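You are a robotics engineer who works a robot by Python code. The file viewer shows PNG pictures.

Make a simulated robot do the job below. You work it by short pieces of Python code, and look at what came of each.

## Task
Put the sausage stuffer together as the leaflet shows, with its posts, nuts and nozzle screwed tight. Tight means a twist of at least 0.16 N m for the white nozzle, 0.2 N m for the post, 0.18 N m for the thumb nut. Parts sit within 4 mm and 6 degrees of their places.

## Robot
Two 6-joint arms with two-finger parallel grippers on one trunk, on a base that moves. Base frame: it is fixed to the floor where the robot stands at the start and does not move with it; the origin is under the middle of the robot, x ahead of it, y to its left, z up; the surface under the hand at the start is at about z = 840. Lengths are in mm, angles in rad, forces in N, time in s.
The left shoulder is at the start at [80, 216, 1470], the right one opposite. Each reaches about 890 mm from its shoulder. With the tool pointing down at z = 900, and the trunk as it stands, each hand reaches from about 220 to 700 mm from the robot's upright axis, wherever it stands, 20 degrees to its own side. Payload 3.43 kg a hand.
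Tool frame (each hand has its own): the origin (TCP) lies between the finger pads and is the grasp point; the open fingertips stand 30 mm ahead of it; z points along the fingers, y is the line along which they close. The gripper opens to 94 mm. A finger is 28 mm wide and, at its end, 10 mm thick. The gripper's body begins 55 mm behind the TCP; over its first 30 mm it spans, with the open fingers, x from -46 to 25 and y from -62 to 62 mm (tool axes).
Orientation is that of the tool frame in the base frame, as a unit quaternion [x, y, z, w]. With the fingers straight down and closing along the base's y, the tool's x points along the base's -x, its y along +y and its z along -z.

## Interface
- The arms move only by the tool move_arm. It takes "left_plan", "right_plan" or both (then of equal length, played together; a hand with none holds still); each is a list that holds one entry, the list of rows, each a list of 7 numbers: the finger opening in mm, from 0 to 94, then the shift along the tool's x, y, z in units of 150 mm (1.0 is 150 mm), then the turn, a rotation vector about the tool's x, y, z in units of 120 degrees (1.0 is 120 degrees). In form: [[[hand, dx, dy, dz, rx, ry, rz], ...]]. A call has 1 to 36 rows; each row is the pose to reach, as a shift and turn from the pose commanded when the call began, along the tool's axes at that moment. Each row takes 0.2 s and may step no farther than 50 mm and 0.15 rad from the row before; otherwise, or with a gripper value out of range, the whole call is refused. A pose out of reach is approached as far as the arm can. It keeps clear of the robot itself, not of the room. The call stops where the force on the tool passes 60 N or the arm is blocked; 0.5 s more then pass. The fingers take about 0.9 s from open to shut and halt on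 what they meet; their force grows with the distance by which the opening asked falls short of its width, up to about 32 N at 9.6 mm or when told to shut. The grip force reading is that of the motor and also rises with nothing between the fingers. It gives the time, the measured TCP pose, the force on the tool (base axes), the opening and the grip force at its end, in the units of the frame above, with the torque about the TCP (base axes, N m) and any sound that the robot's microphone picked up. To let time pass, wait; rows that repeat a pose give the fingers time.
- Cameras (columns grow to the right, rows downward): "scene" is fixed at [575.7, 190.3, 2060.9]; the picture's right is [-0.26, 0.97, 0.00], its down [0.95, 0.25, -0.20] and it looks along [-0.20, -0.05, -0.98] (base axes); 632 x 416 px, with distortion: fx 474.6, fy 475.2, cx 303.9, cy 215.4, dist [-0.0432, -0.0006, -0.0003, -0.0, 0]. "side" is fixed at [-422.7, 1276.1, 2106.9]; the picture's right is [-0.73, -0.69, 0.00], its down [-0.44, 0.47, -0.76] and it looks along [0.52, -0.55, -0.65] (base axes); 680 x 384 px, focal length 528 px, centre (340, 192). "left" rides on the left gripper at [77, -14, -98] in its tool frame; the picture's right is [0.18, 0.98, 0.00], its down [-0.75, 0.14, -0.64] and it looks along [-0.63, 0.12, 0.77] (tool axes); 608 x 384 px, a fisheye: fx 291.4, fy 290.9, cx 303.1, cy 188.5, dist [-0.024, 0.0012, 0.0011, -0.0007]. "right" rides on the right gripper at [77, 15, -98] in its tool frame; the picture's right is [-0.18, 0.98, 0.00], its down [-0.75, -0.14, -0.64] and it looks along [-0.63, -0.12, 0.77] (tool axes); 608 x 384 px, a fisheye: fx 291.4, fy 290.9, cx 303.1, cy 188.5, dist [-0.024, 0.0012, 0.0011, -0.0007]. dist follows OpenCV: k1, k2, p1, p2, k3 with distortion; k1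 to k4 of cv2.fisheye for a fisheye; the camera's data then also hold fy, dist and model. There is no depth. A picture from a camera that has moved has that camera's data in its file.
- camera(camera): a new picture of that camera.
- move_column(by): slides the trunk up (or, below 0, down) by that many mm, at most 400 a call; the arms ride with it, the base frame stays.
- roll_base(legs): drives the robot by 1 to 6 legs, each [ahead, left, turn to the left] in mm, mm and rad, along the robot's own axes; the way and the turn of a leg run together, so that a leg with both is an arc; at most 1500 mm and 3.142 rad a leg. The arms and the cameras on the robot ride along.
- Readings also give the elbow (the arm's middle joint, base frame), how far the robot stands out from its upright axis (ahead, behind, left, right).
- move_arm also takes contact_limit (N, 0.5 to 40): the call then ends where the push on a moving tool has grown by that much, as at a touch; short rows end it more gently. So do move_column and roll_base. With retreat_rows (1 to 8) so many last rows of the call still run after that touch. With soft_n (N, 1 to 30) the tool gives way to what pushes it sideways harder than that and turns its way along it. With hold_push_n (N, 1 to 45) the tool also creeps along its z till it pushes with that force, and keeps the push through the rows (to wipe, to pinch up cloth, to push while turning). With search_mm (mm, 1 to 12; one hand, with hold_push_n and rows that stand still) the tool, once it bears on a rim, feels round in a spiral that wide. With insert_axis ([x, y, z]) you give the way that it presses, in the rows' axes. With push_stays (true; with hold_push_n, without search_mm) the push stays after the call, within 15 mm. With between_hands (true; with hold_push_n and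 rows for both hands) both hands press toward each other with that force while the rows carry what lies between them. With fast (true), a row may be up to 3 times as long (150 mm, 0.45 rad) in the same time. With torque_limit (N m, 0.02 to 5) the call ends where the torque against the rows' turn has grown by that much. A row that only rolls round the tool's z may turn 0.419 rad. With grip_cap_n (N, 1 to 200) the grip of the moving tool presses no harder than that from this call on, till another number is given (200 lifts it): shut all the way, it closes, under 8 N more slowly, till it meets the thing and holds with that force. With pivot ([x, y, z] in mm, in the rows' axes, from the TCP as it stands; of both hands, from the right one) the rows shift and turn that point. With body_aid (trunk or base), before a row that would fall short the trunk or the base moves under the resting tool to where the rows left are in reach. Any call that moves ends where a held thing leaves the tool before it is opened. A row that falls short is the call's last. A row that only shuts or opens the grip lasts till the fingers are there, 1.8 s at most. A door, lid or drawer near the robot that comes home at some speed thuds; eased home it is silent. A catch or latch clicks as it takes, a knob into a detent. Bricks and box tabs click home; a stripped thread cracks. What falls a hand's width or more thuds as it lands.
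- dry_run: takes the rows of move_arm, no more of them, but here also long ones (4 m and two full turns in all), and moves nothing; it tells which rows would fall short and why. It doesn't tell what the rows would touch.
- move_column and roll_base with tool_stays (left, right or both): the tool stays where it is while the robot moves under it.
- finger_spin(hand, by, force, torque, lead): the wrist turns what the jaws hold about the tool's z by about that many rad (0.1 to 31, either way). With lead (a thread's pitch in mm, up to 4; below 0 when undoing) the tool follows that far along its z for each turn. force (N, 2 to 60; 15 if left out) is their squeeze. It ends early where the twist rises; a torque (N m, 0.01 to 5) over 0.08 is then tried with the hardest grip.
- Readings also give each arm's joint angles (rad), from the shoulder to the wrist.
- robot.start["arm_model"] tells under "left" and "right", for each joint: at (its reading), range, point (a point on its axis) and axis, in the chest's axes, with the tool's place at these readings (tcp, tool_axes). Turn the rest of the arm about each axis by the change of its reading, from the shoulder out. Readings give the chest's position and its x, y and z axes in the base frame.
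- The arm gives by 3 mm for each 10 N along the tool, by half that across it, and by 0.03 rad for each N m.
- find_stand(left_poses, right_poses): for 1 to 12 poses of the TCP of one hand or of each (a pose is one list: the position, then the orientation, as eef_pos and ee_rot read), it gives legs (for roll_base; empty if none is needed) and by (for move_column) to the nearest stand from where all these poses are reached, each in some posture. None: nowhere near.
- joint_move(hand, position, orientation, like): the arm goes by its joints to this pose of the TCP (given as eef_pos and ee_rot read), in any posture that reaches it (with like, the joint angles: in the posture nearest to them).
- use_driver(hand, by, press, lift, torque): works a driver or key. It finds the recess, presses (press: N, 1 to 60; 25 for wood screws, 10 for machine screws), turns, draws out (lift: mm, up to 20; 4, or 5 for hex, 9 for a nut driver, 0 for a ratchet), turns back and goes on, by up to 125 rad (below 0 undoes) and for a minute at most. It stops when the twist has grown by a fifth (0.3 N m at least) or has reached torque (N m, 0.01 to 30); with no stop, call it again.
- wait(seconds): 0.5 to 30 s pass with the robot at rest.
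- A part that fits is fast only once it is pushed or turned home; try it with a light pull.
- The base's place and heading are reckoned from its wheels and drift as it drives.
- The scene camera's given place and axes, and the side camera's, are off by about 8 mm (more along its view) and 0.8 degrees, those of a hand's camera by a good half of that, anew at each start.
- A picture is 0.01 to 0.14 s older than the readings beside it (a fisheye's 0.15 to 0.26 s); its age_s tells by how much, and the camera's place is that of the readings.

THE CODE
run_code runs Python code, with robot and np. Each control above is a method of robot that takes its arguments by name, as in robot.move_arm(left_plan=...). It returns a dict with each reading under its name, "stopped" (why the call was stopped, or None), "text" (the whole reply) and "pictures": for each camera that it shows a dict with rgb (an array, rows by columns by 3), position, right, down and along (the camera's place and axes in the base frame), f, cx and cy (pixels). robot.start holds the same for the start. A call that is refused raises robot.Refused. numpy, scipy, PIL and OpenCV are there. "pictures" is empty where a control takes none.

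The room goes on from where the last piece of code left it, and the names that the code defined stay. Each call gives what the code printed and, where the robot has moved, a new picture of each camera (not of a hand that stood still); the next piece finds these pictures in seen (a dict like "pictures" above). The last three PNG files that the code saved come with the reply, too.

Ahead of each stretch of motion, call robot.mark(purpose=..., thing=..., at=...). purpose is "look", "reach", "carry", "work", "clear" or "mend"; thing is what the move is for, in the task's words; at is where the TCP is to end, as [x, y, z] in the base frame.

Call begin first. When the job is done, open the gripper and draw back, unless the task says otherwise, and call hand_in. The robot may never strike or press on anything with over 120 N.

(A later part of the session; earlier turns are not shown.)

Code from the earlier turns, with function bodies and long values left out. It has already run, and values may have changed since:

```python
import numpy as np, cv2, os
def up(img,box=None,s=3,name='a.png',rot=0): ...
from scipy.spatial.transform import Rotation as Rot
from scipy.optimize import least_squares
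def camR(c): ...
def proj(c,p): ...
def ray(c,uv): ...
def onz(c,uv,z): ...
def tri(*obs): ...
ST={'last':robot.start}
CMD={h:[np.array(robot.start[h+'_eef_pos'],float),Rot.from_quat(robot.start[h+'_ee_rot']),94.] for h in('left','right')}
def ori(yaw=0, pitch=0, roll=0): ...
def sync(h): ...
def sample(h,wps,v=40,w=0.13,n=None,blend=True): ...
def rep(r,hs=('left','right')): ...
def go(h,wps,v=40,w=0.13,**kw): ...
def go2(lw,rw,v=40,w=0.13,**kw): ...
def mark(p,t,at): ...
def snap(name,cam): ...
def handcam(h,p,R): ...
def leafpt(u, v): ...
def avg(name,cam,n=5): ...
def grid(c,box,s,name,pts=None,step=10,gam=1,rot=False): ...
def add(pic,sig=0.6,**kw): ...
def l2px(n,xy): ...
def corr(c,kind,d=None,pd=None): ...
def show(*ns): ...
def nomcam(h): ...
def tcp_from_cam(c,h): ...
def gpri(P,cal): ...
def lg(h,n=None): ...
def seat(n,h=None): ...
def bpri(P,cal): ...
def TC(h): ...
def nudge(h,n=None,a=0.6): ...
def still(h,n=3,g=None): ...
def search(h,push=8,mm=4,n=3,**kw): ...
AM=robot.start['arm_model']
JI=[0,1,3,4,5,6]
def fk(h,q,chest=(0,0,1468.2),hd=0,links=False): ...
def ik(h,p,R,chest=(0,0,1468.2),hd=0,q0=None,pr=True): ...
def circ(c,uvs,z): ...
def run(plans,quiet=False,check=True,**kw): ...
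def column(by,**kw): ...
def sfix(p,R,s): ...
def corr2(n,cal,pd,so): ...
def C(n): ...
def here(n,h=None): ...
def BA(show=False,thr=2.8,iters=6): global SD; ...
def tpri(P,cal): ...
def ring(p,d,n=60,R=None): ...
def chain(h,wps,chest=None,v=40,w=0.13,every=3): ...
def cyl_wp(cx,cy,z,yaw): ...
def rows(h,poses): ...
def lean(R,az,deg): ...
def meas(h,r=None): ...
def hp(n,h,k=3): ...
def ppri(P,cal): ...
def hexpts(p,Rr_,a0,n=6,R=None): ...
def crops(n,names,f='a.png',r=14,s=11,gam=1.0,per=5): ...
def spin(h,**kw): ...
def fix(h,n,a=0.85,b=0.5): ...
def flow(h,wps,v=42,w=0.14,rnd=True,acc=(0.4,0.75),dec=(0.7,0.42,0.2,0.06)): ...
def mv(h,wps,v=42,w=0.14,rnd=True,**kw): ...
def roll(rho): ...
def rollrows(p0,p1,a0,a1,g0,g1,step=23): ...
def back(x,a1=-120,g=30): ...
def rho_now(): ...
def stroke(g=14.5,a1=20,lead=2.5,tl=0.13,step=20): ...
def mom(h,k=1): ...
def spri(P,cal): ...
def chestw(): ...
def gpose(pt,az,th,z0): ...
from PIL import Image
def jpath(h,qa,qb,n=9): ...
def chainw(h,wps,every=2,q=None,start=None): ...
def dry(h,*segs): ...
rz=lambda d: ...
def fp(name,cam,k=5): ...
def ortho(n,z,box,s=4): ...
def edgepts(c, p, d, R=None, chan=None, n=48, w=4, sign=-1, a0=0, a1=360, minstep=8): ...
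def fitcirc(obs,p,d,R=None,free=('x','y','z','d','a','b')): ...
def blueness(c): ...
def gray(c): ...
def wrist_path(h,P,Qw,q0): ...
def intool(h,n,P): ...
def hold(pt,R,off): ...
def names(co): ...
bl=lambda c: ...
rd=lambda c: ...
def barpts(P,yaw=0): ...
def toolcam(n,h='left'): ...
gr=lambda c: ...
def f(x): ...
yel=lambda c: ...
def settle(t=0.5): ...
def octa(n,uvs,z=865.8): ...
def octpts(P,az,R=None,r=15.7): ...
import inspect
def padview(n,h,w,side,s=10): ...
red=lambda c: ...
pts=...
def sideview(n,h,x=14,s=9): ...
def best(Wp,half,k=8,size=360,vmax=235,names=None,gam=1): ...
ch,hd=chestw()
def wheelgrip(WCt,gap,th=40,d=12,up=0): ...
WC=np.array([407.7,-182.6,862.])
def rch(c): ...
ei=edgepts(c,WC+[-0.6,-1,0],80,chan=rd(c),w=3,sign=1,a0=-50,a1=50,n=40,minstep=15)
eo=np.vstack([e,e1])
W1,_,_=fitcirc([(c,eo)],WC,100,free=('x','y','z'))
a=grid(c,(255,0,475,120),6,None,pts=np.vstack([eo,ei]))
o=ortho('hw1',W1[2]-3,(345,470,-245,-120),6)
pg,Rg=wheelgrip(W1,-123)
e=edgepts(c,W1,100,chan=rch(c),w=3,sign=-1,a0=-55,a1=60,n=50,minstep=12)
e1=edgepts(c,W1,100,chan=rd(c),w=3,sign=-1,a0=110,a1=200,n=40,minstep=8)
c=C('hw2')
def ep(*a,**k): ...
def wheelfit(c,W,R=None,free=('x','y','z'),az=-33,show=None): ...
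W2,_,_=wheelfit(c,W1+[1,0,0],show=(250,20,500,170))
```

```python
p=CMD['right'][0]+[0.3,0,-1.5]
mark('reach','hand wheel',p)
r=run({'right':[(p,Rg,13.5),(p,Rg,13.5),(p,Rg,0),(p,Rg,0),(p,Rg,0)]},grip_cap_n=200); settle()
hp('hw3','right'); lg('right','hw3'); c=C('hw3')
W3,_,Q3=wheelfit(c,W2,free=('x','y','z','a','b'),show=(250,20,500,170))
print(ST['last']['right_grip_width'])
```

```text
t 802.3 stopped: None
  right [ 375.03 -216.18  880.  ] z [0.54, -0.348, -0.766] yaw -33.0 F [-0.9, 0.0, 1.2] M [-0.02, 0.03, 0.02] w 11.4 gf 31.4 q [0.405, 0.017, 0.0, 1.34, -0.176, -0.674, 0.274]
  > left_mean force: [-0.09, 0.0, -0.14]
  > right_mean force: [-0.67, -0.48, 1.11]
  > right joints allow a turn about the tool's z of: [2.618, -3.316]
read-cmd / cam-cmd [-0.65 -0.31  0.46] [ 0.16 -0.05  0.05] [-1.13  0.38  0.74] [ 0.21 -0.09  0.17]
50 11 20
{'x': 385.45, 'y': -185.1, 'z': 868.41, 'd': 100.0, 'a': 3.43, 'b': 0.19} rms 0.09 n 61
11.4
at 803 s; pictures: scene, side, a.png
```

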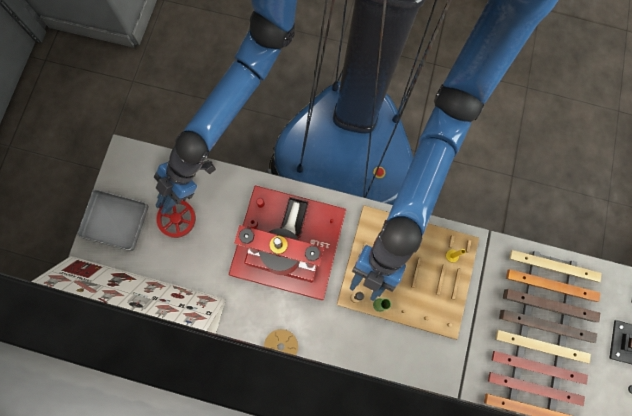

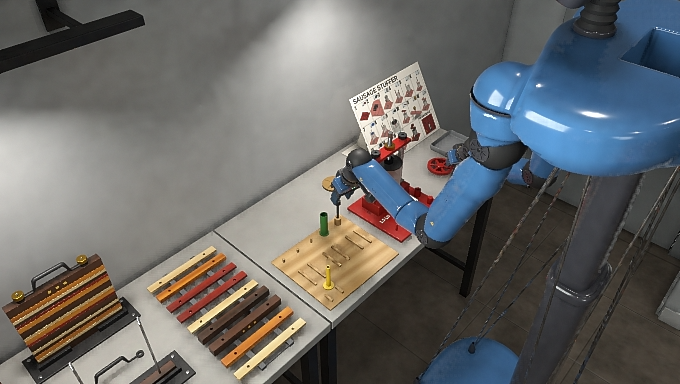

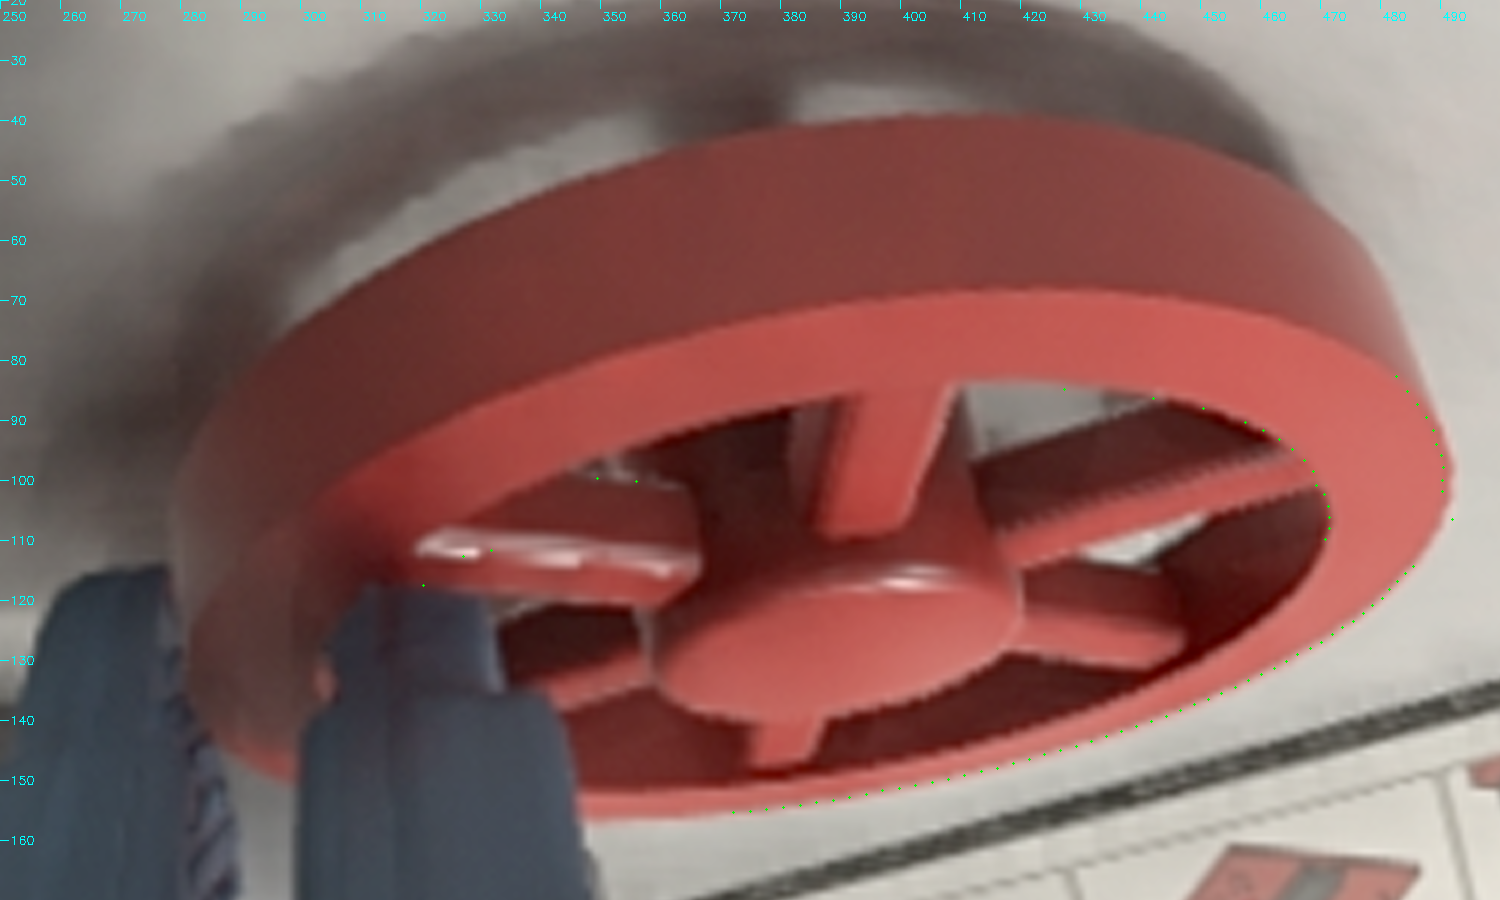

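```python
def wheelpose(c,W,Q,az,show=None,it=2,free='xyzab'):
    # several circles of the wheel: (dz, dia, a0, a1, channel, sign)
    lum=lambda c:c['rgb'][...,0].astype(float)
    for k in range(it):
        cam=Q.inv().apply(c['position']-W); an=np.degrees(np.arctan2(cam[1],cam[0]))
        spec=[(0,100,an+165,an+285,rch(c),-1,10),(-14,100,an-65,an+55,rch(c),-1,8),(0,100,an-70,an+30,gray(c),-1,3),(0,80,an+150,an+215,lum(c),1,12),(0,80,an-70,an+20,gray(c),0,6)] if SIDE>0 else None
        obs=[]
        for dz,d,a0,a1,chn,sg,ms in spec:
            e=ep(c,W+Q.apply([0,0,dz]),d,Q,chan=chn,w=(5 if k==0 else 2),sign=sg,a0=a0,a1=a1,n=40,minstep=ms)
            if len(e): obs.append((dz,d,e))
        def un(x):
            return W+x[:3],Rot.from_rotvec(np.radians([x[3],x[4],0]))*Q
        def f(x):
            P,Rr=un(x); res=[]
            for dz,d,uv in obs:
                cur=proj(c,ring(P+Rr.apply([0,0,dz*(1+x[5]/14)]),d,360,Rr)); dd=uv[:,None]-cur[None]; i=(dd**2).sum(2).argmin(1)
                T_=cur[(i+1)%360]-cur[i-1]; T_/=np.linalg.norm(T_,axis=1)[:,None]; e=uv-cur[i]; res.append(e[:,0]*T_[:,1]-e[:,1]*T_[:,0])
            return np.concatenate(res)
        s=least_squares(f,np.zeros(6)+1e-3,loss='cauchy',f_scale=0.4,x_scale=1.0,diff_step=None); W,Q=un(s.x)
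    print('wheel',W.round(2),'axis',Q.apply([0,0,1]).round(4),'h %.2f'%(14+s.x[5]),'rms %.2f'%np.sqrt(np.median(s.fun**2)),[len(o[2]) for o in obs])
    if show: grid(c,show,6,'a.png',pts=np.vstack([o[2] for o in obs]),gam=0.7)
    return W,Q
SIDE=1
I3=Rot.identity()
for n in ['hw1','hw2','hw3']:
    W_,Q_=wheelpose(C(n),W1+[0.5,0,0.3],I3,-33,it=3); print(n,intool('right',n,W_))
WT=intool('right','hw3',W_); QT=here('hw3')[1].inv()*Q_
mark('carry','hand wheel',[441,66,1208])
p=CMD['right'][0]
r=go('right',[(p+[0,0,5],Rg,0,4),(p+[0,0,45],Rg,0,13)]); settle()
hp('hw4','right'); p4,R4=here('hw4')
W4,Q4=wheelpose(C('hw4'),p4+R4.apply(WT),R4*QT,-33,show=(250,20,500,170),it=3); print(intool('right','hw4',W4),WT); rep(ST['last'])
```

```text
wheel [ 407.02 -184.18  862.14] axis [ 0.01 -0.    1.  ] h 11.44 rms 0.10 [40, 4, 36, 40, 38]
hw1 [23.7  40.97 44.65]
wheel [ 408.65 -184.28  863.27] axis [ 0.01 -0.    1.  ] h 11.66 rms 0.10 [40, 3, 35, 40, 35]
hw2 [ 5.89 43.62 21.49]
wheel [ 406.42 -183.65  862.76] axis [-0.   -0.02  1.  ] h 11.88 rms 0.11 [40, 3, 37, 40, 36]
hw3 [ 4.13 43.91 19.62]
t 804.5 stopped: None
  right [ 377.34 -217.08  922.2 ] z [0.54, -0.348, -0.766] yaw -33.0 F [-0.2, 0.6, -1.4] M [-0.07, 0.02, 0.05] w 11.4 gf 32.2 q [0.405, -0.007, 0.0, 1.506, -0.152, -0.813, 0.241]
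  > right joints allow a turn about the tool's z of: [2.618, -3.142]
wheel [ 408.87 -185.78  905.88] axis [-0.   -0.02  1.  ] h 11.64 rms 0.18 [38, 3, 37, 40, 36]
[ 4.16 43.93 19.55] [ 4.13 43.91 19.62]
t 805.0 stopped: None
  left [461.81 318.   996.2 ] z [0.411, -0.09, -0.907] yaw -12.0 F [0.6, -0.8, 0.2] M [0.01, 0.0, -0.02] w 40.3 gf 0.0 q [-0.199, 0.244, 0.0, 1.517, 0.009, -1.326, -0.017]
  right [ 377.54 -217.18  922.4 ] z [0.54, -0.348, -0.766] yaw -33.0 F [-0.5, 0.1, -2.1] M [-0.05, 0.02, 0.01] w 11.4 gf 31.3 q [0.405, -0.007, 0.0, 1.506, -0.152, -0.815, 0.241]
  > left_mean force: [0.18, 0.12, -0.02]
  > right_mean force: [0.09, 0.22, -1.57]
at 805 s; pictures: scene, right, side, a.png
```

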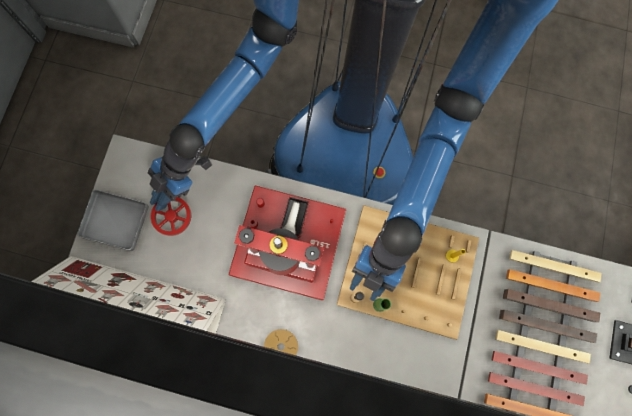

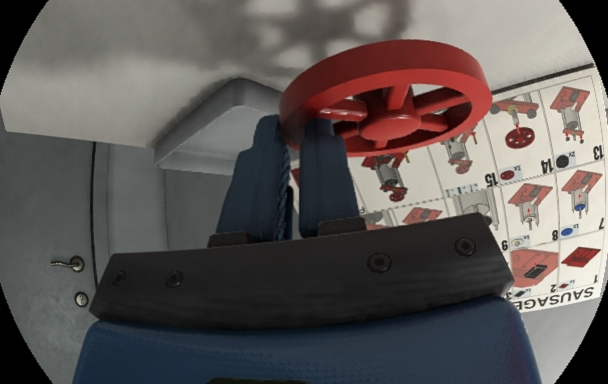

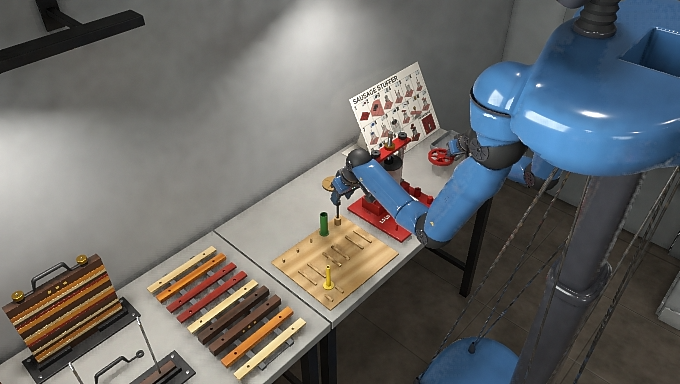

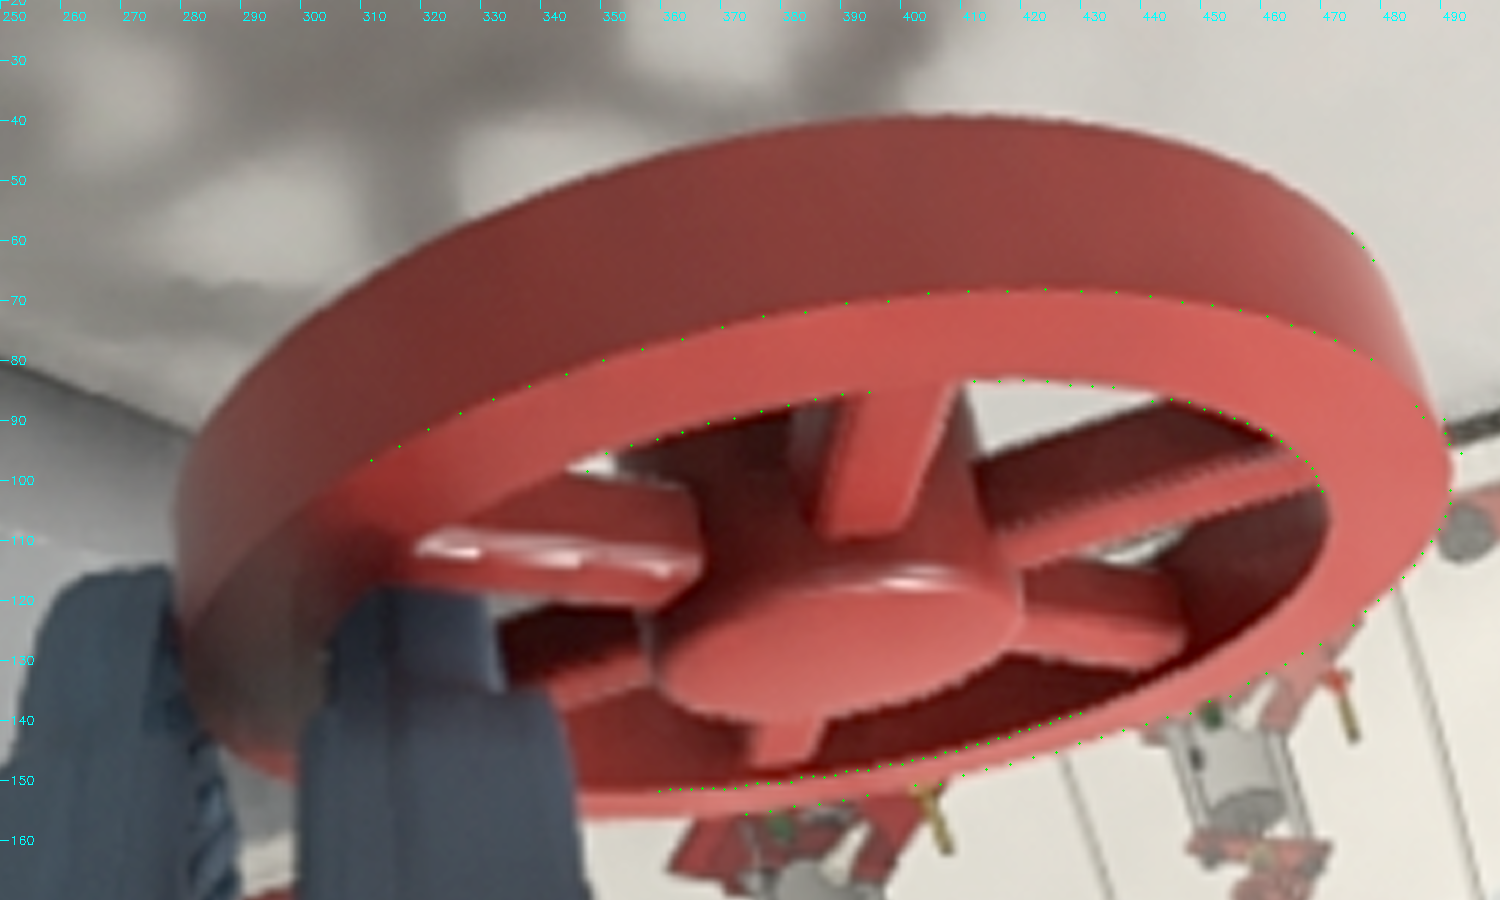

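```python
src=inspect.getsource(wheelpose).replace('(-14,100','(-12,100').replace('x[5]/14','x[5]/12').replace('14+s.x[5]','12+s.x[5]')
exec(src)
W4,Q4=wheelpose(C('hw4'),W4,Q4,-33,it=3); print(Q4.apply([0,0,1])*57.3)
WT=intool('right','hw4',W4); AX=R4.inv().apply(Q4.apply([0,0,1])); QT=R4.inv()*Q4; print(WT,AX)
def level(R,ax):
    a=R.apply(ax); v=np.cross(a,[0,0,1]); return Rot.from_rotvec(v/max(np.linalg.norm(v),1e-9)*np.arcsin(np.linalg.norm(v)))*R
SPT=np.array([439.3,111.2,1145.5])
Rw=level(ori(12,40),AX); pw,_=hold(SPT+[0,0,22+20],Rw,WT); print(pw)
wps=[([385,-170,1110],ori(-18,40),0),([420,-25,1212],ori(4,40),0),(pw,Rw,0,25)]
chainw('right',wps,3)
mark('carry','hand wheel',pw)
mv('right',wps,v=34); settle()
hp('hw5','right'); hp('pk2','left'); fp('S36','scene'); lg('right','hw5')
p5,R5=here('hw5'); c=C('hw5')
W5,Q5=wheelpose(c,p5+R5.apply(WT),R5*QT,12,it=2); print(intool('right','hw5',W5))
grid(c,(300,0,460,110),9,'a.png',pts=np.vstack([proj(c,ring(SPT-[0,0,k],16,30)) for k in (2,16,40)]),gam=0.7);
```

```text
wheel [ 409.47 -185.81  905.66] axis [-0.01 -0.02  1.  ] h 11.93 rms 0.19 [39, 40, 35, 40, 36]
[-0.33 -0.94 57.29]
[ 3.9  44.23 20.06] [-0.65 -0.01 -0.76]
[ 438.66   66.12 1205.98]
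right [ 377. -212.  940.] q [ 0.4  -0.03  1.58 -0.13 -0.87  0.21] err 0.0 elbow [ -28.  -21. 1139.]
right [ 382. -186. 1044.] q [ 0.38 -0.03  1.92 -0.02 -1.18  0.03] err 0.0 elbow [ -31.  -19. 1139.]
right [ 394. -131. 1138.] q [ 0.29  0.04  2.14  0.05 -1.49 -0.06] err 0.0 elbow [  -4.  -25. 1142.]
right [ 417.  -37. 1202.] q [ 0.1   0.17  2.22  0.09 -1.7  -0.09] err 0.0 elbow [  43.  -19. 1151.]
right [ 432.   35. 1208.] q [-0.06  0.22  2.18  0.05 -1.7  -0.07] err 0.0 elbow [  60.   -2. 1156.]
right [ 438.   65. 1206.] q [-0.13  0.23  2.15  0.03 -1.68 -0.06] err 0.0 elbow [  65.    6. 1158.]
right [ 439.   66. 1206.] q [-0.13  0.23  2.15  0.03 -1.68 -0.06] err 0.0 elbow [  65.    7. 1158.]
t 806.5 stopped: stopped in row 6 (right hand): the held thing left the tool; the commanded pose is now the measured one
  right [ 380.58 -188.27 1032.  ] z [0.59, -0.266, -0.762] yaw -24.2 F [-0.7, 0.0, -0.2] M [-0.01, 0.0, -0.02] w 0.0 gf 23.8 q [0.384, -0.042, 0.0, 1.888, -0.033, -1.145, 0.047]
  > right joints allow a turn about the tool's z of: [2.967, -2.967]
  > stopped in row 6 (right hand): the held thing left the tool; the commanded pose is now the measured one
read-cmd / cam-cmd [-1.4 -1.3 -1.1] [-0.11  0.02 -0.04] [-2.12 -1.13 -0.75] [ 0.06  0.11 -0.04]
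wheel [ 415.97 -149.18 1010.29] axis [-0.06 -0.07  1.  ] h 12.00 rms 0.67 [2, 14, 14, 10]
[ 0.02 52.09 27.4 ]
at 807 s; pictures: scene, right, side, a.png
```

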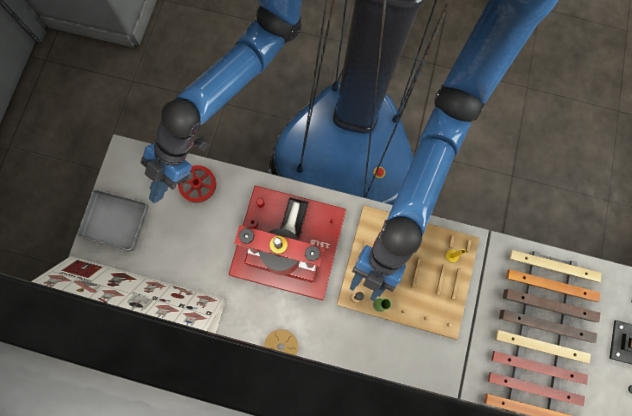

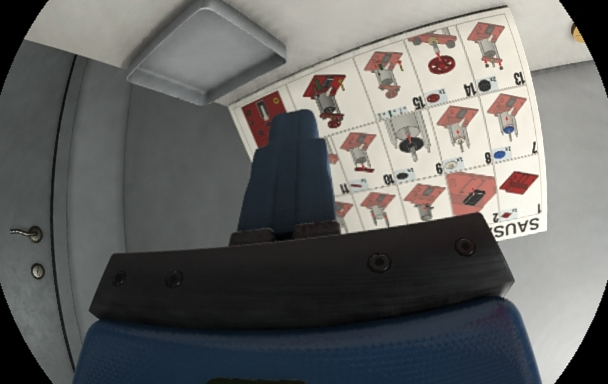

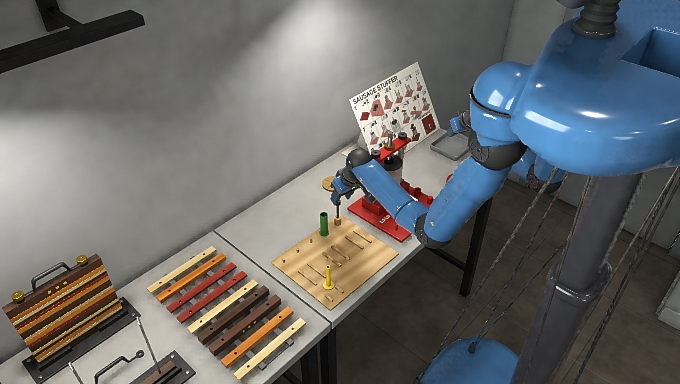

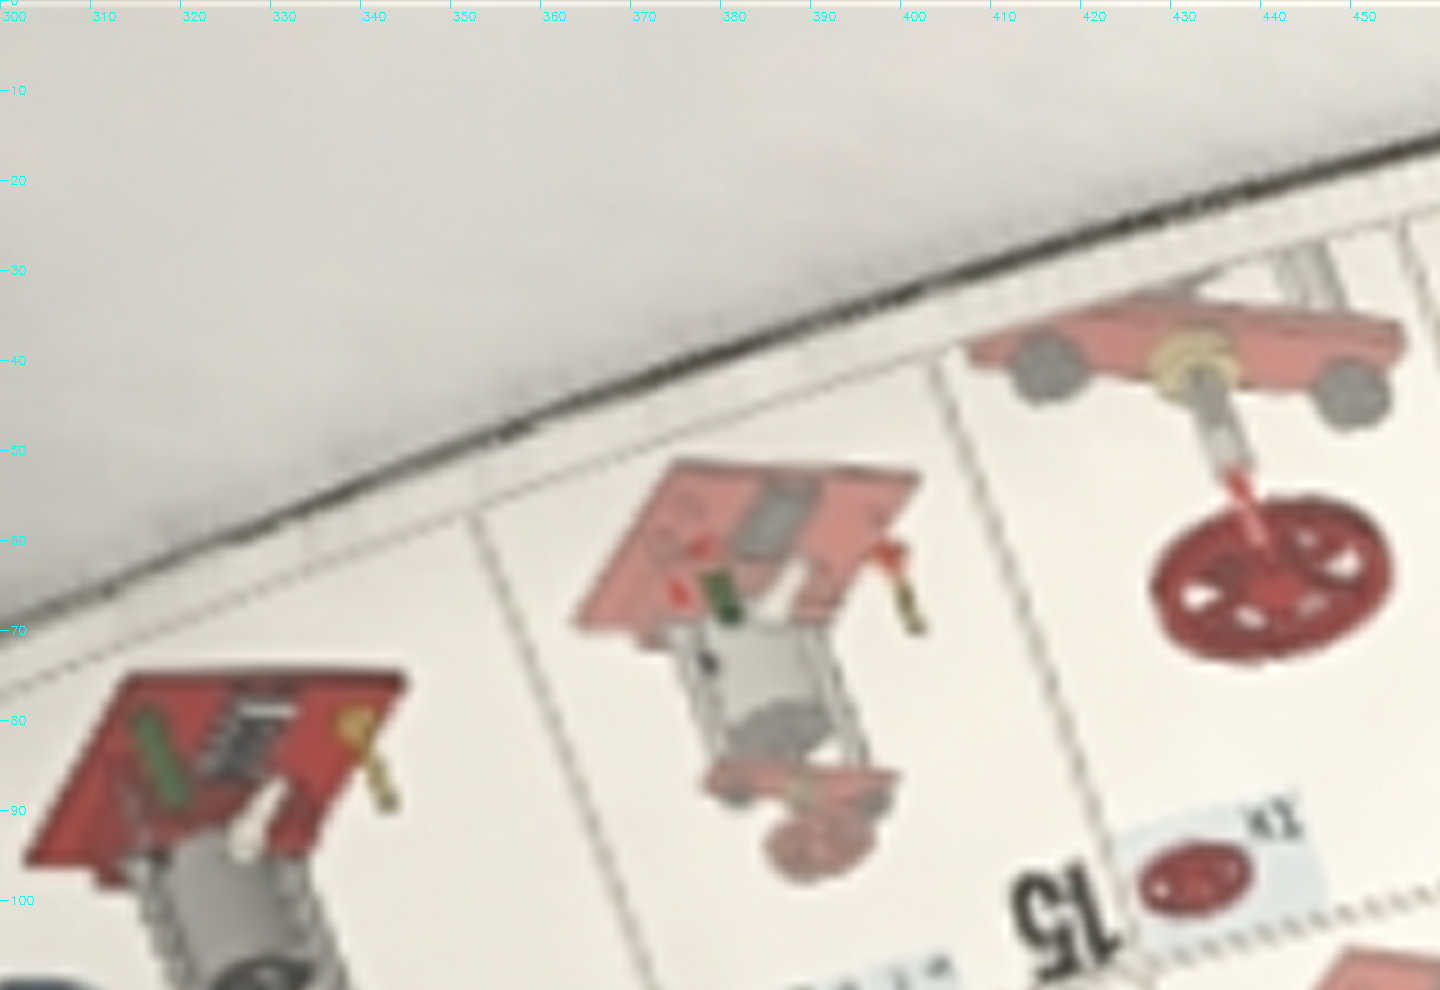

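```python
print(ST['last']['text'][:1500])
fp('S36','scene',8); fp('D35','side',8)
a=grid(C('S36'),(165,152,235,222),10,None); b=grid(C('S35'),(141,183,211,253),10,None)
Image.fromarray(np.hstack([a,b])).save('a.png')
Image.fromarray(np.hstack([ortho('S36',852,(210,470,-290,10),3)])).save('b.png')
```

```text
t: 807.1
left_eef_pos: [458.2, 318.9, 996.2]
left_ee_rot: [0.103, 0.971, -0.024, 0.214]
left_contact_force: [0.2, 0.1, 0.4]
left_mean force: [-0.22, 0.28, -0.05]
left_moment: [0.01, -0.06, 0.01]
left_grip_width: 40.3
left_grip_force: 0.1
left_joint angles: [-0.199, 0.244, 0.0, 1.517, 0.009, -1.326, -0.017]
left_elbow: [58.6, 400.7, 1158.8]
right_eef_pos: [374.5, -188.6, 1030.9]
right_ee_rot: [0.198, 0.918, -0.074, 0.337]
right_contact_force: [0.2, 0.6, 0.6]
right_mean force: [-0.48, 0.25, 0.29]
right_moment: [0.05, 0.03, 0.02]
right_grip_width: 0.0
right_grip_force: 23.8
right_joint angles: [0.386, -0.044, 0.0, 1.885, -0.033, -1.141, 0.047]
right_elbow: [-39.3, -14.9, 1138.6]
trunk travel left (down, up): [-834.0, 6.0]
robot x, y, heading: [-140.6, 207.3, 0.006]
stands out: [628.0, 408.0, 361.0, 434.0]
chest position: [-139.0, 207.2, 1502.0]
chest axes: [[1.0, 0.0041, -0.0003], [-0.0041, 1.0, 0.0001], [0.0003, -0.0001, 1.0]]
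at 807 s; pictures: a.png, b.png
```

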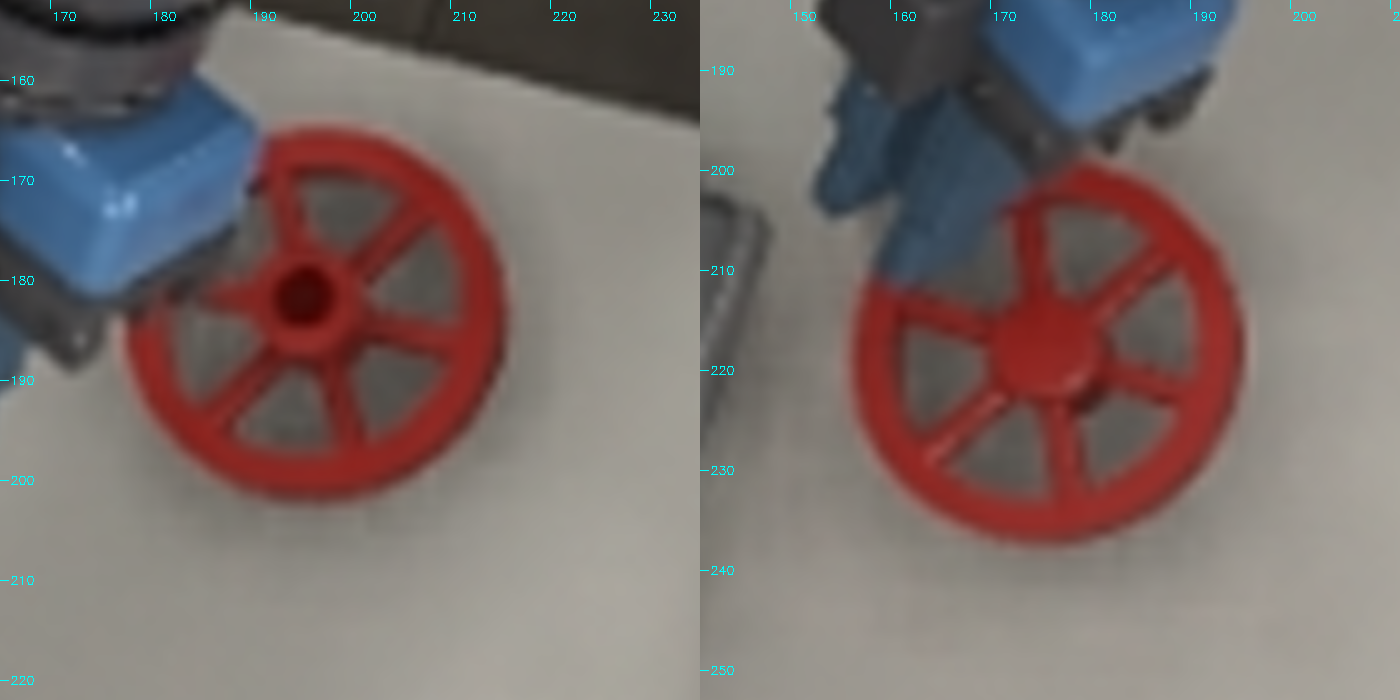

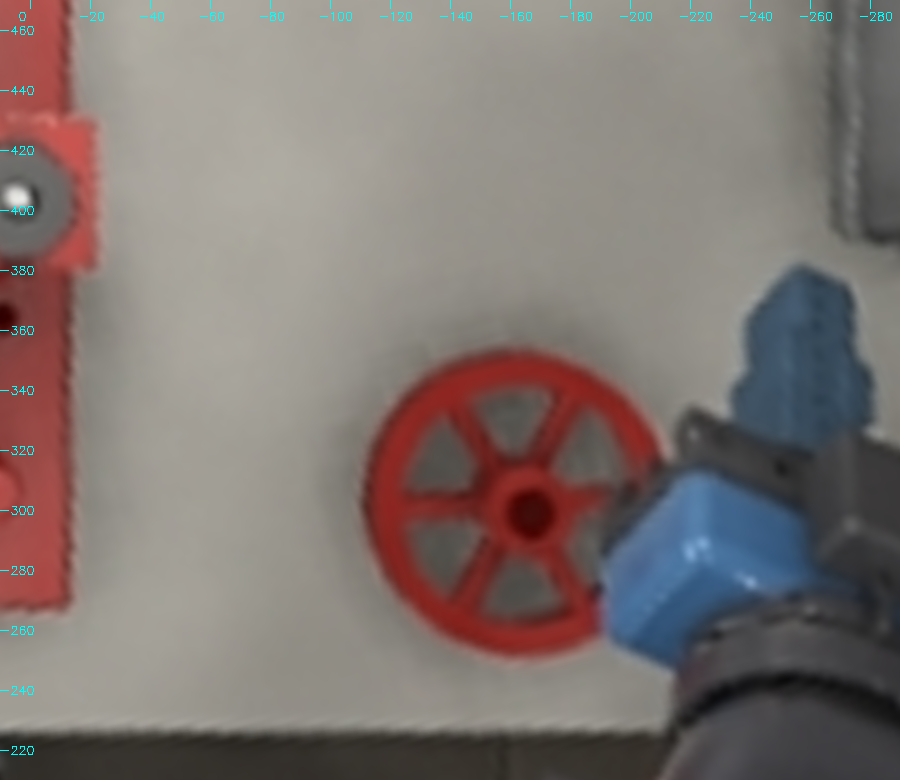

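```python
sync('right'); CMD['right'][2]=0
print([np.round(AM['right']['range'][j],2) for j in JI])
c=C('S36')
e=ep(c,[302,-163,853],100,chan=rch(c),w=2.5,sign=-1,a0=150,a1=250,n=30,minstep=10)
e2=ep(c,[303,-162,842],100,chan=rch(c),w=2.5,sign=-1,a0=-20,a1=120,n=30,minstep=10)
eb=ep(c,[302,-163,863],17,chan=rd(c),w=2,sign=1,n=30,minstep=8)
fitcirc([(c,eb)],[302,-163,863],17,free=('x','y','d'))
ei=ep(c,[302,-163,853.5],80,chan=rch(c),w=2,sign=1,a0=-40,a1=120,n=60,minstep=18)
fitcirc([(c,e)],[302,-163,853.5],100,free=('x','y')); fitcirc([(c,e2)],[302,-163,842],100,free=('x','y'))
# the same fit on the earlier picture, where the wheel's place is known from the hand camera
c0=C('S35'); e0=ep(c0,[407.5,-183.5,850],100,chan=rch(c0),w=2.5,sign=-1,a0=-20,a1=120,n=30,minstep=10); fitcirc([(c0,e0)],[407.5,-183.5,850],100,free=('x','y'))
HB=np.array([302,-163,853.])
FL=Rot.from_euler('z',180,degrees=True)
for az in (-45,-30,-15,0):
    R=ori(az,80); p=HB-R.apply([12,0,18])
    ik('right',p,R,ch,hd,[0.3,-0.2,0,1.0,0,0.8,0])
for az in (0,15,30):
    R=ori(az,100)*FL; p=np.array([439.3,111.2,1160])-R.apply([12,0,18])
    for s in(2.8,-2.8): ik('right',p,R,ch,hd,[-0.2,0,0,2.0,0,0.6,s])
```

```text
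[array([-1.87,  1.87]), array([-1.15,  2.16]), array([0.03, 2.57]), array([-2.86,  2.86]), array([-2.01,  2.01]), array([-3.,  3.])]
{'x': 301.28, 'y': -163.55, 'z': 863.0, 'd': 16.04, 'a': 0.0, 'b': 0.0} rms 0.04 n 30
{'x': 301.99, 'y': -162.65, 'z': 853.5, 'd': 100.0, 'a': 0.0, 'b': 0.0} rms 0.12 n 22
{'x': 300.58, 'y': -165.25, 'z': 842.0, 'd': 100.0, 'a': 0.0, 'b': 0.0} rms 0.08 n 30
{'x': 406.07, 'y': -186.89, 'z': 850.0, 'd': 100.0, 'a': 0.0, 'b': 0.0} rms 0.07 n 30
right [ 291. -152.  868.] q [ 0.01 -0.14  1.01  1.14  0.88 -0.78] err 0.0 elbow [ -69.  -10. 1138.]
right [ 288. -155.  868.] q [ 0.27 -0.22  1.07  0.48  0.59 -0.36] err 0.0 elbow [ -94.    1. 1140.]
right [ 287. -159.  868.] q [ 0.6  -0.21  1.07 -0.58  0.61  0.43] err 0.0 elbow [ -87.   12. 1140.]
right [ 286. -163.  868.] q [ 0.85 -0.13  1.   -1.19  0.91  0.8 ] err 0.0 elbow [ -61.   -2. 1138.]
right [ 424.  111. 1145.] q [-0.41 -0.15  1.75  1.21  0.44  1.89] err 0.0 elbow [ -70.  -17. 1138.]
right [ 424.  111. 1145.] q [-0.17 -0.19  1.81 -0.16  0.09 -3.  ] err 66.0 elbow [ -84.  -15. 1139.]
right [ 424.  107. 1145.] q [-0.25 -0.18  1.78  0.14  0.14  3.  ] err 8.6 elbow [ -81.  -17. 1139.]
right [ 424.  107. 1145.] q [-0.22 -0.18  1.77 -0.23  0.15 -2.9 ] err 0.0 elbow [ -81.  -16. 1139.]
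right [ 426.  103. 1145.] q [-0.31 -0.19  1.82  0.16  0.08  3.  ] err 76.9 elbow [ -83.  -20. 1139.]
right [ 426.  103. 1145.] q [-0.03 -0.14  1.74 -1.25  0.5  -1.84] err 0.0 elbow [ -67.  -11. 1138.]
at 807 s; pictures: none, as the robot has not moved
```

```python
HB=np.array([302,-162,851.5])   # hub axis at the level of the spokes' upper faces
Rk=ori(2,80)
pk,_=hold(HB+[11,0.4,-0.5],Rk,[14,0,29.5]); print(pk)
hov=(np.array([262,-163,915.]),ori(2,62),48)
w1=[([310,-172,975],ori(-4,47),35),hov]
q=chainw('right',w1,2)
print('-- in'); q=chainw('right',[(pk+[0,0,18],Rk,48),(pk,Rk,48)],2,q,start=hov)
rl=lambda R,a:R*Rot.from_euler('z',a,degrees=True)
Rs=ori(25,100)*FL
for sg in(1,-1):
    print('-- flip',sg)
    w2=[(pk+[15,0,70],ori(2,80),0),([385,-160,1000],rl(ori(8,85),sg*30),0),([400,-150,1060],rl(ori(14,92),sg*105),0),([400,-125,1130],rl(ori(20,100),sg*179),0),([415,-10,1185],Rs,0),([424,103,1183],Rs,0)]
    q2=chainw('right',w2,3,q,start=(pk,Rk,0))
```

```text
[ 286.4  -162.53  869.91]
right [ 370. -187. 1024.] q [ 0.41 -0.08  1.89  0.02 -1.09 -0.03] err 0.0 elbow [ -47.  -13. 1138.]
right [ 332. -178.  993.] q [ 0.54 -0.21  1.89  0.3  -0.95 -0.43] err 0.0 elbow [ -87.    9. 1140.]
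right [ 290. -168.  950.] q [ 0.72 -0.31  1.76  0.77 -0.82 -1.04] err 0.0 elbow [-110.   39. 1146.]
right [ 267. -164.  922.] q [ 0.85 -0.33  1.61  1.12 -0.82 -1.48] err 0.0 elbow [-108.   51. 1147.]
right [ 262. -163.  915.] q [ 0.88 -0.33  1.57  1.2  -0.84 -1.58] err 0.0 elbow [-106.   52. 1147.]
-- in
right [ 265. -163.  911.] q [ 0.88 -0.31  1.52  1.28 -0.83 -1.66] err 0.0 elbow [-102.   48. 1146.]
right [ 280. -163.  895.] q [ 0.88 -0.23  1.27  1.68 -0.87 -2.05] err 0.0 elbow [ -83.   25. 1141.]
right [ 286. -163.  878.] q [ 0.87 -0.15  1.05  1.88 -0.93 -2.27] err 0.0 elbow [ -64.    2. 1138.]
right [ 286. -163.  870.] q [ 0.87 -0.12  1.    1.9  -0.95 -2.32] err 0.0 elbow [ -59.   -4. 1138.]
-- flip 1
right [ 290. -163.  886.] q [ 0.85 -0.16  1.1   1.86 -0.92 -2.24] err 0.0 elbow [ -68.    6. 1139.]
right [ 332. -162.  962.] q [ 0.75 -0.2   1.41  1.71 -0.82 -1.73] err 0.0 elbow [ -80.   14. 1140.]
right [ 386. -159. 1004.] q [ 0.66 -0.1   1.41  1.7  -0.8  -1.25] err 0.0 elbow [ -53.  -10. 1138.]
right [ 391. -156. 1022.] q [ 0.66 -0.09  1.45  1.68 -0.86 -0.79] err 0.0 elbow [ -50.  -13. 1138.]
right [ 395. -153. 1041.] q [ 0.66 -0.08  1.47  1.7  -0.89 -0.36] err 0.0 elbow [ -47.  -15. 1138.]
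right [ 400. -150. 1060.] q [ 0.65 -0.08  1.5   1.74 -0.9   0.04] err 0.0 elbow [ -46.  -15. 1138.]
right [ 400. -142. 1082.] q [ 0.65 -0.08  1.55  1.72 -0.95  0.5 ] err 0.0 elbow [ -46.  -15. 1138.]
right [ 400. -134. 1104.] q [ 0.64 -0.08  1.59  1.74 -0.98  0.93] err 0.0 elbow [ -47.  -15. 1138.]
right [ 400. -125. 1126.] q [ 0.62 -0.09  1.63  1.79 -0.97  1.34] err 0.0 elbow [ -49.  -13. 1138.]
right [ 412.  -33. 1174.] q [ 0.37 -0.16  1.84  1.7  -0.77  1.55] err 0.0 elbow [ -72.   -3. 1138.]
right [ 422.   75. 1183.] q [ 0.01 -0.18  1.89  1.67 -0.43  1.54] err 0.0 elbow [ -81.  -10. 1139.]
right [ 424.  103. 1183.] q [-0.08 -0.17  1.88  1.69 -0.34  1.51] err 0.0 elbow [ -77.  -12. 1139.]
-- flip -1
right [ 290. -163.  886.] q [ 0.85 -0.16  1.1   1.86 -0.92 -2.24] err 0.0 elbow [ -68.    6. 1139.]
right [ 331. -162.  961.] q [ 0.75 -0.2   1.4   1.74 -0.81 -2.14] err 0.0 elbow [ -80.   14. 1140.]
right [ 384. -160. 1002.] q [ 0.66 -0.1   1.41  1.72 -0.8  -2.45] err 0.0 elbow [ -54.   -9. 1138.]
right [ 390. -156. 1021.] q [ 0.65 -0.1   1.43  1.76 -0.81 -2.86] err 0.0 elbow [ -53.  -10. 1138.]
right [ 395. -153. 1040.] q [ 0.64 -0.11  1.58  1.57 -0.83 -3.  ] err 30.7 elbow [ -57.   -8. 1138.]
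right [ 400. -150. 1059.] q [ 0.58 -0.13  1.78  1.27 -0.79 -3.  ] err 77.3 elbow [ -61.   -5. 1138.]
right [ 400. -142. 1081.] q [ 0.38 -0.18  1.94  0.89 -0.53 -3.  ] err 120.6 elbow [ -81.    1. 1139.]
right [ 400. -134. 1104.] q [ 0.14 -0.25  1.91  0.42 -0.1  -3.  ] err 144.1 elbow [-107.   -3. 1142.]
right [ 400. -126. 1126.] q [ 0.62 -0.09  1.63 -1.34  0.96 -1.64] err 0.0 elbow [ -50.  -12. 1138.]
right [ 412.  -34. 1174.] q [ 0.37 -0.16  1.84 -1.44  0.77 -1.58] err 0.0 elbow [ -72.   -3. 1138.]
right [ 422.   75. 1183.] q [ 0.01 -0.18  1.89 -1.47  0.43 -1.6 ] err 0.0 elbow [ -81.  -10. 1139.]
right [ 424.  103. 1183.] q [-0.09 -0.17  1.88 -1.45  0.34 -1.63] err 0.0 elbow [ -77.  -12. 1139.]
at 807 s; pictures: none, as the robot has not moved
```

```python
hov=(np.array([266,-163,913.]),ori(1,63),48)
w1=[([315,-172,972],ori(-5,48),35),hov]
dry('right',w1,[(pk+[0,0,18],Rk,48),(pk,Rk,48)])
mark('mend','hand wheel',pk)
mv('right',w1,v=32); settle()
hp('hw6','right'); fp('S37','scene'); lg('right','hw6'); c=C('hw6')
pts=np.vstack([proj(c,ring([302,-162,z],d,60)) for z,d in((842,100),(854,100),(864,30))])
grid(c,(170,20,430,160),5.5,'a.png',pts=pts,gam=0.7);
```

```text
right hand would fall short: row 5, 6, 7, 8, 9, 10, 11, 12, 13, 14, 15, 16 (row 5: the arm would meet the robot's body; short by 22.0 mm and 0.087 rad; another posture of the arm reaches the last pose; with body_aid the robot looks for a place from which the rows are in reach)
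Traceback (most recent call last):
  File "code181", line 5, in <module>
    mv('right',w1,v=32); settle()
    ~~^^^^^^^^^^^^^^^^^
  File "code54", line 23, in mv
    return run({h:ps},**kw)
  File "code25", line 6, in run
    if 'every row is in reach' not in d['text']: raise RuntimeError('DRY: '+d['text'])
                                                 ^^^^^^^^^^^^^^^^^^^^^^^^^^^^^^^^^^^^^
RuntimeError: DRY: right hand would fall short: row 5, 6, 7, 8, 9 (row 5: the arm would meet the robot's body; short by 25.0 mm and 0.087 rad; no clear posture reaches the last pose from here; it does with the base 0.0 mm ahead and 100.0 to the left; it does with the tool turned by [0.122, 0.0, 0.227] rad about the base axes; with body_aid the robot looks for a place from which the rows are in reach)
at 807 s; pictures: scene, side
```

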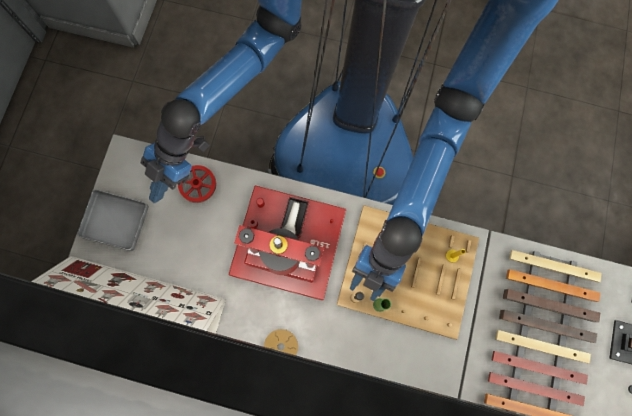

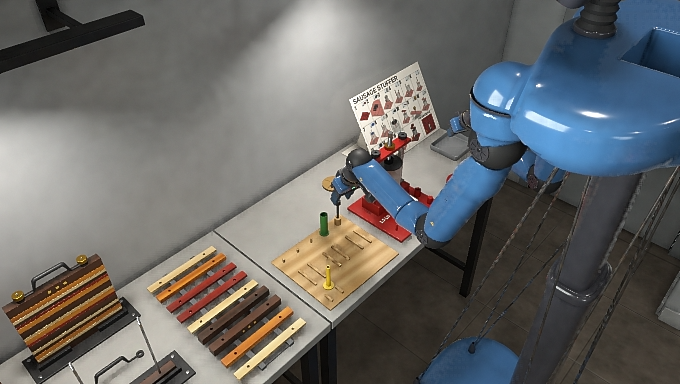

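```python
Rk=ori(6,80)
pk,_=hold(HB+[11,1.1,-0.5],Rk,[14,0,29.5]); print(pk)
hov=(np.array([284,-164,896.]),ori(6,69),48)
w1=[([335,-172,950],ori(-2,53),38),hov]
chainw('right',w1,2)
dry('right',w1,[(pk,Rk,48)]);
```

```text
[ 286.53 -163.68  869.91]
right [ 374. -187. 1021.] q [ 0.41 -0.08  1.88  0.02 -1.07 -0.03] err 0.0 elbow [ -46.  -13. 1138.]
right [ 350. -178.  977.] q [ 0.53 -0.18  1.79  0.37 -0.82 -0.49] err 0.0 elbow [ -79.    4. 1139.]
right [ 315. -169.  929.] q [ 0.71 -0.24  1.58  1.02 -0.74 -1.3 ] err 0.0 elbow [ -91.   22. 1141.]
right [ 290. -165.  902.] q [ 0.85 -0.23  1.39  1.38 -0.85 -1.77] err 0.0 elbow [ -84.   24. 1141.]
right [ 284. -164.  896.] q [ 0.88 -0.22  1.34  1.45 -0.89 -1.86] err 0.0 elbow [ -81.   22. 1140.]
every row is in reach
at 807 s; pictures: scene, side
```

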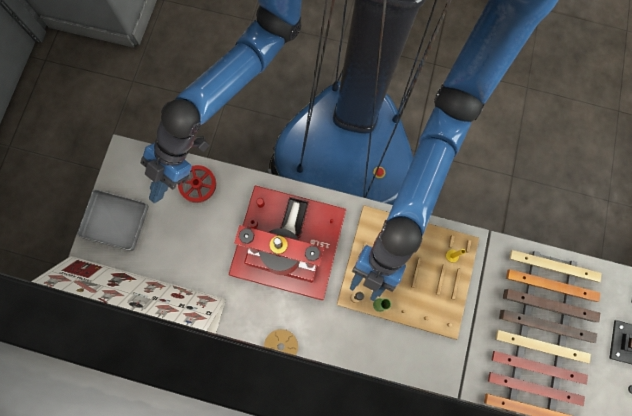

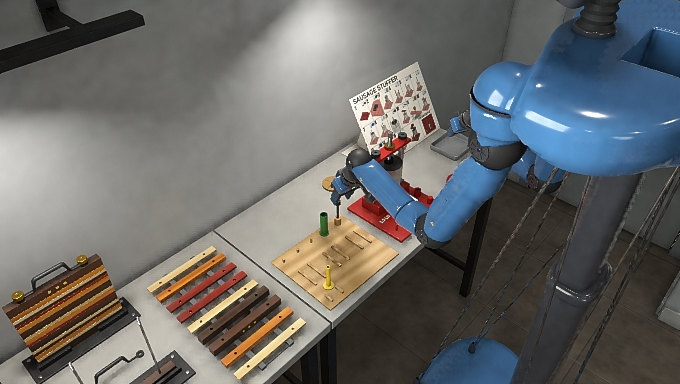

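```python
mark('mend','hand wheel',pk)
mv('right',w1,v=30); settle()
hp('hw6','right'); fp('S37','scene'); lg('right','hw6'); c=C('hw6')
pts=np.vstack([proj(c,ring([302,-162,z],d,60)) for z,d in((842,100),(854,100),(864,30))])
grid(c,(170,20,430,160),5.5,'a.png',pts=pts,gam=0.7);
```

```text
t 809.3 stopped: None
  right [ 283.82 -162.97  896.5 ] z [0.93, 0.098, -0.355] yaw 5.9 F [-0.7, 0.0, 0.0] M [-0.01, -0.03, 0.0] w 47.4 gf 0.0 q [0.866, -0.218, 0.0, 1.342, 1.454, -0.885, -1.859]
  > right joints allow a turn about the tool's z of: [4.712, -1.047]
read-cmd / cam-cmd [-0.18  1.03  0.3 ] [ 0.17 -0.03 -0.06] [ 0.88  1.53 -0.16] [ 0.2  -0.14  0.03]
at 810 s; pictures: scene, right, side, a.png
```

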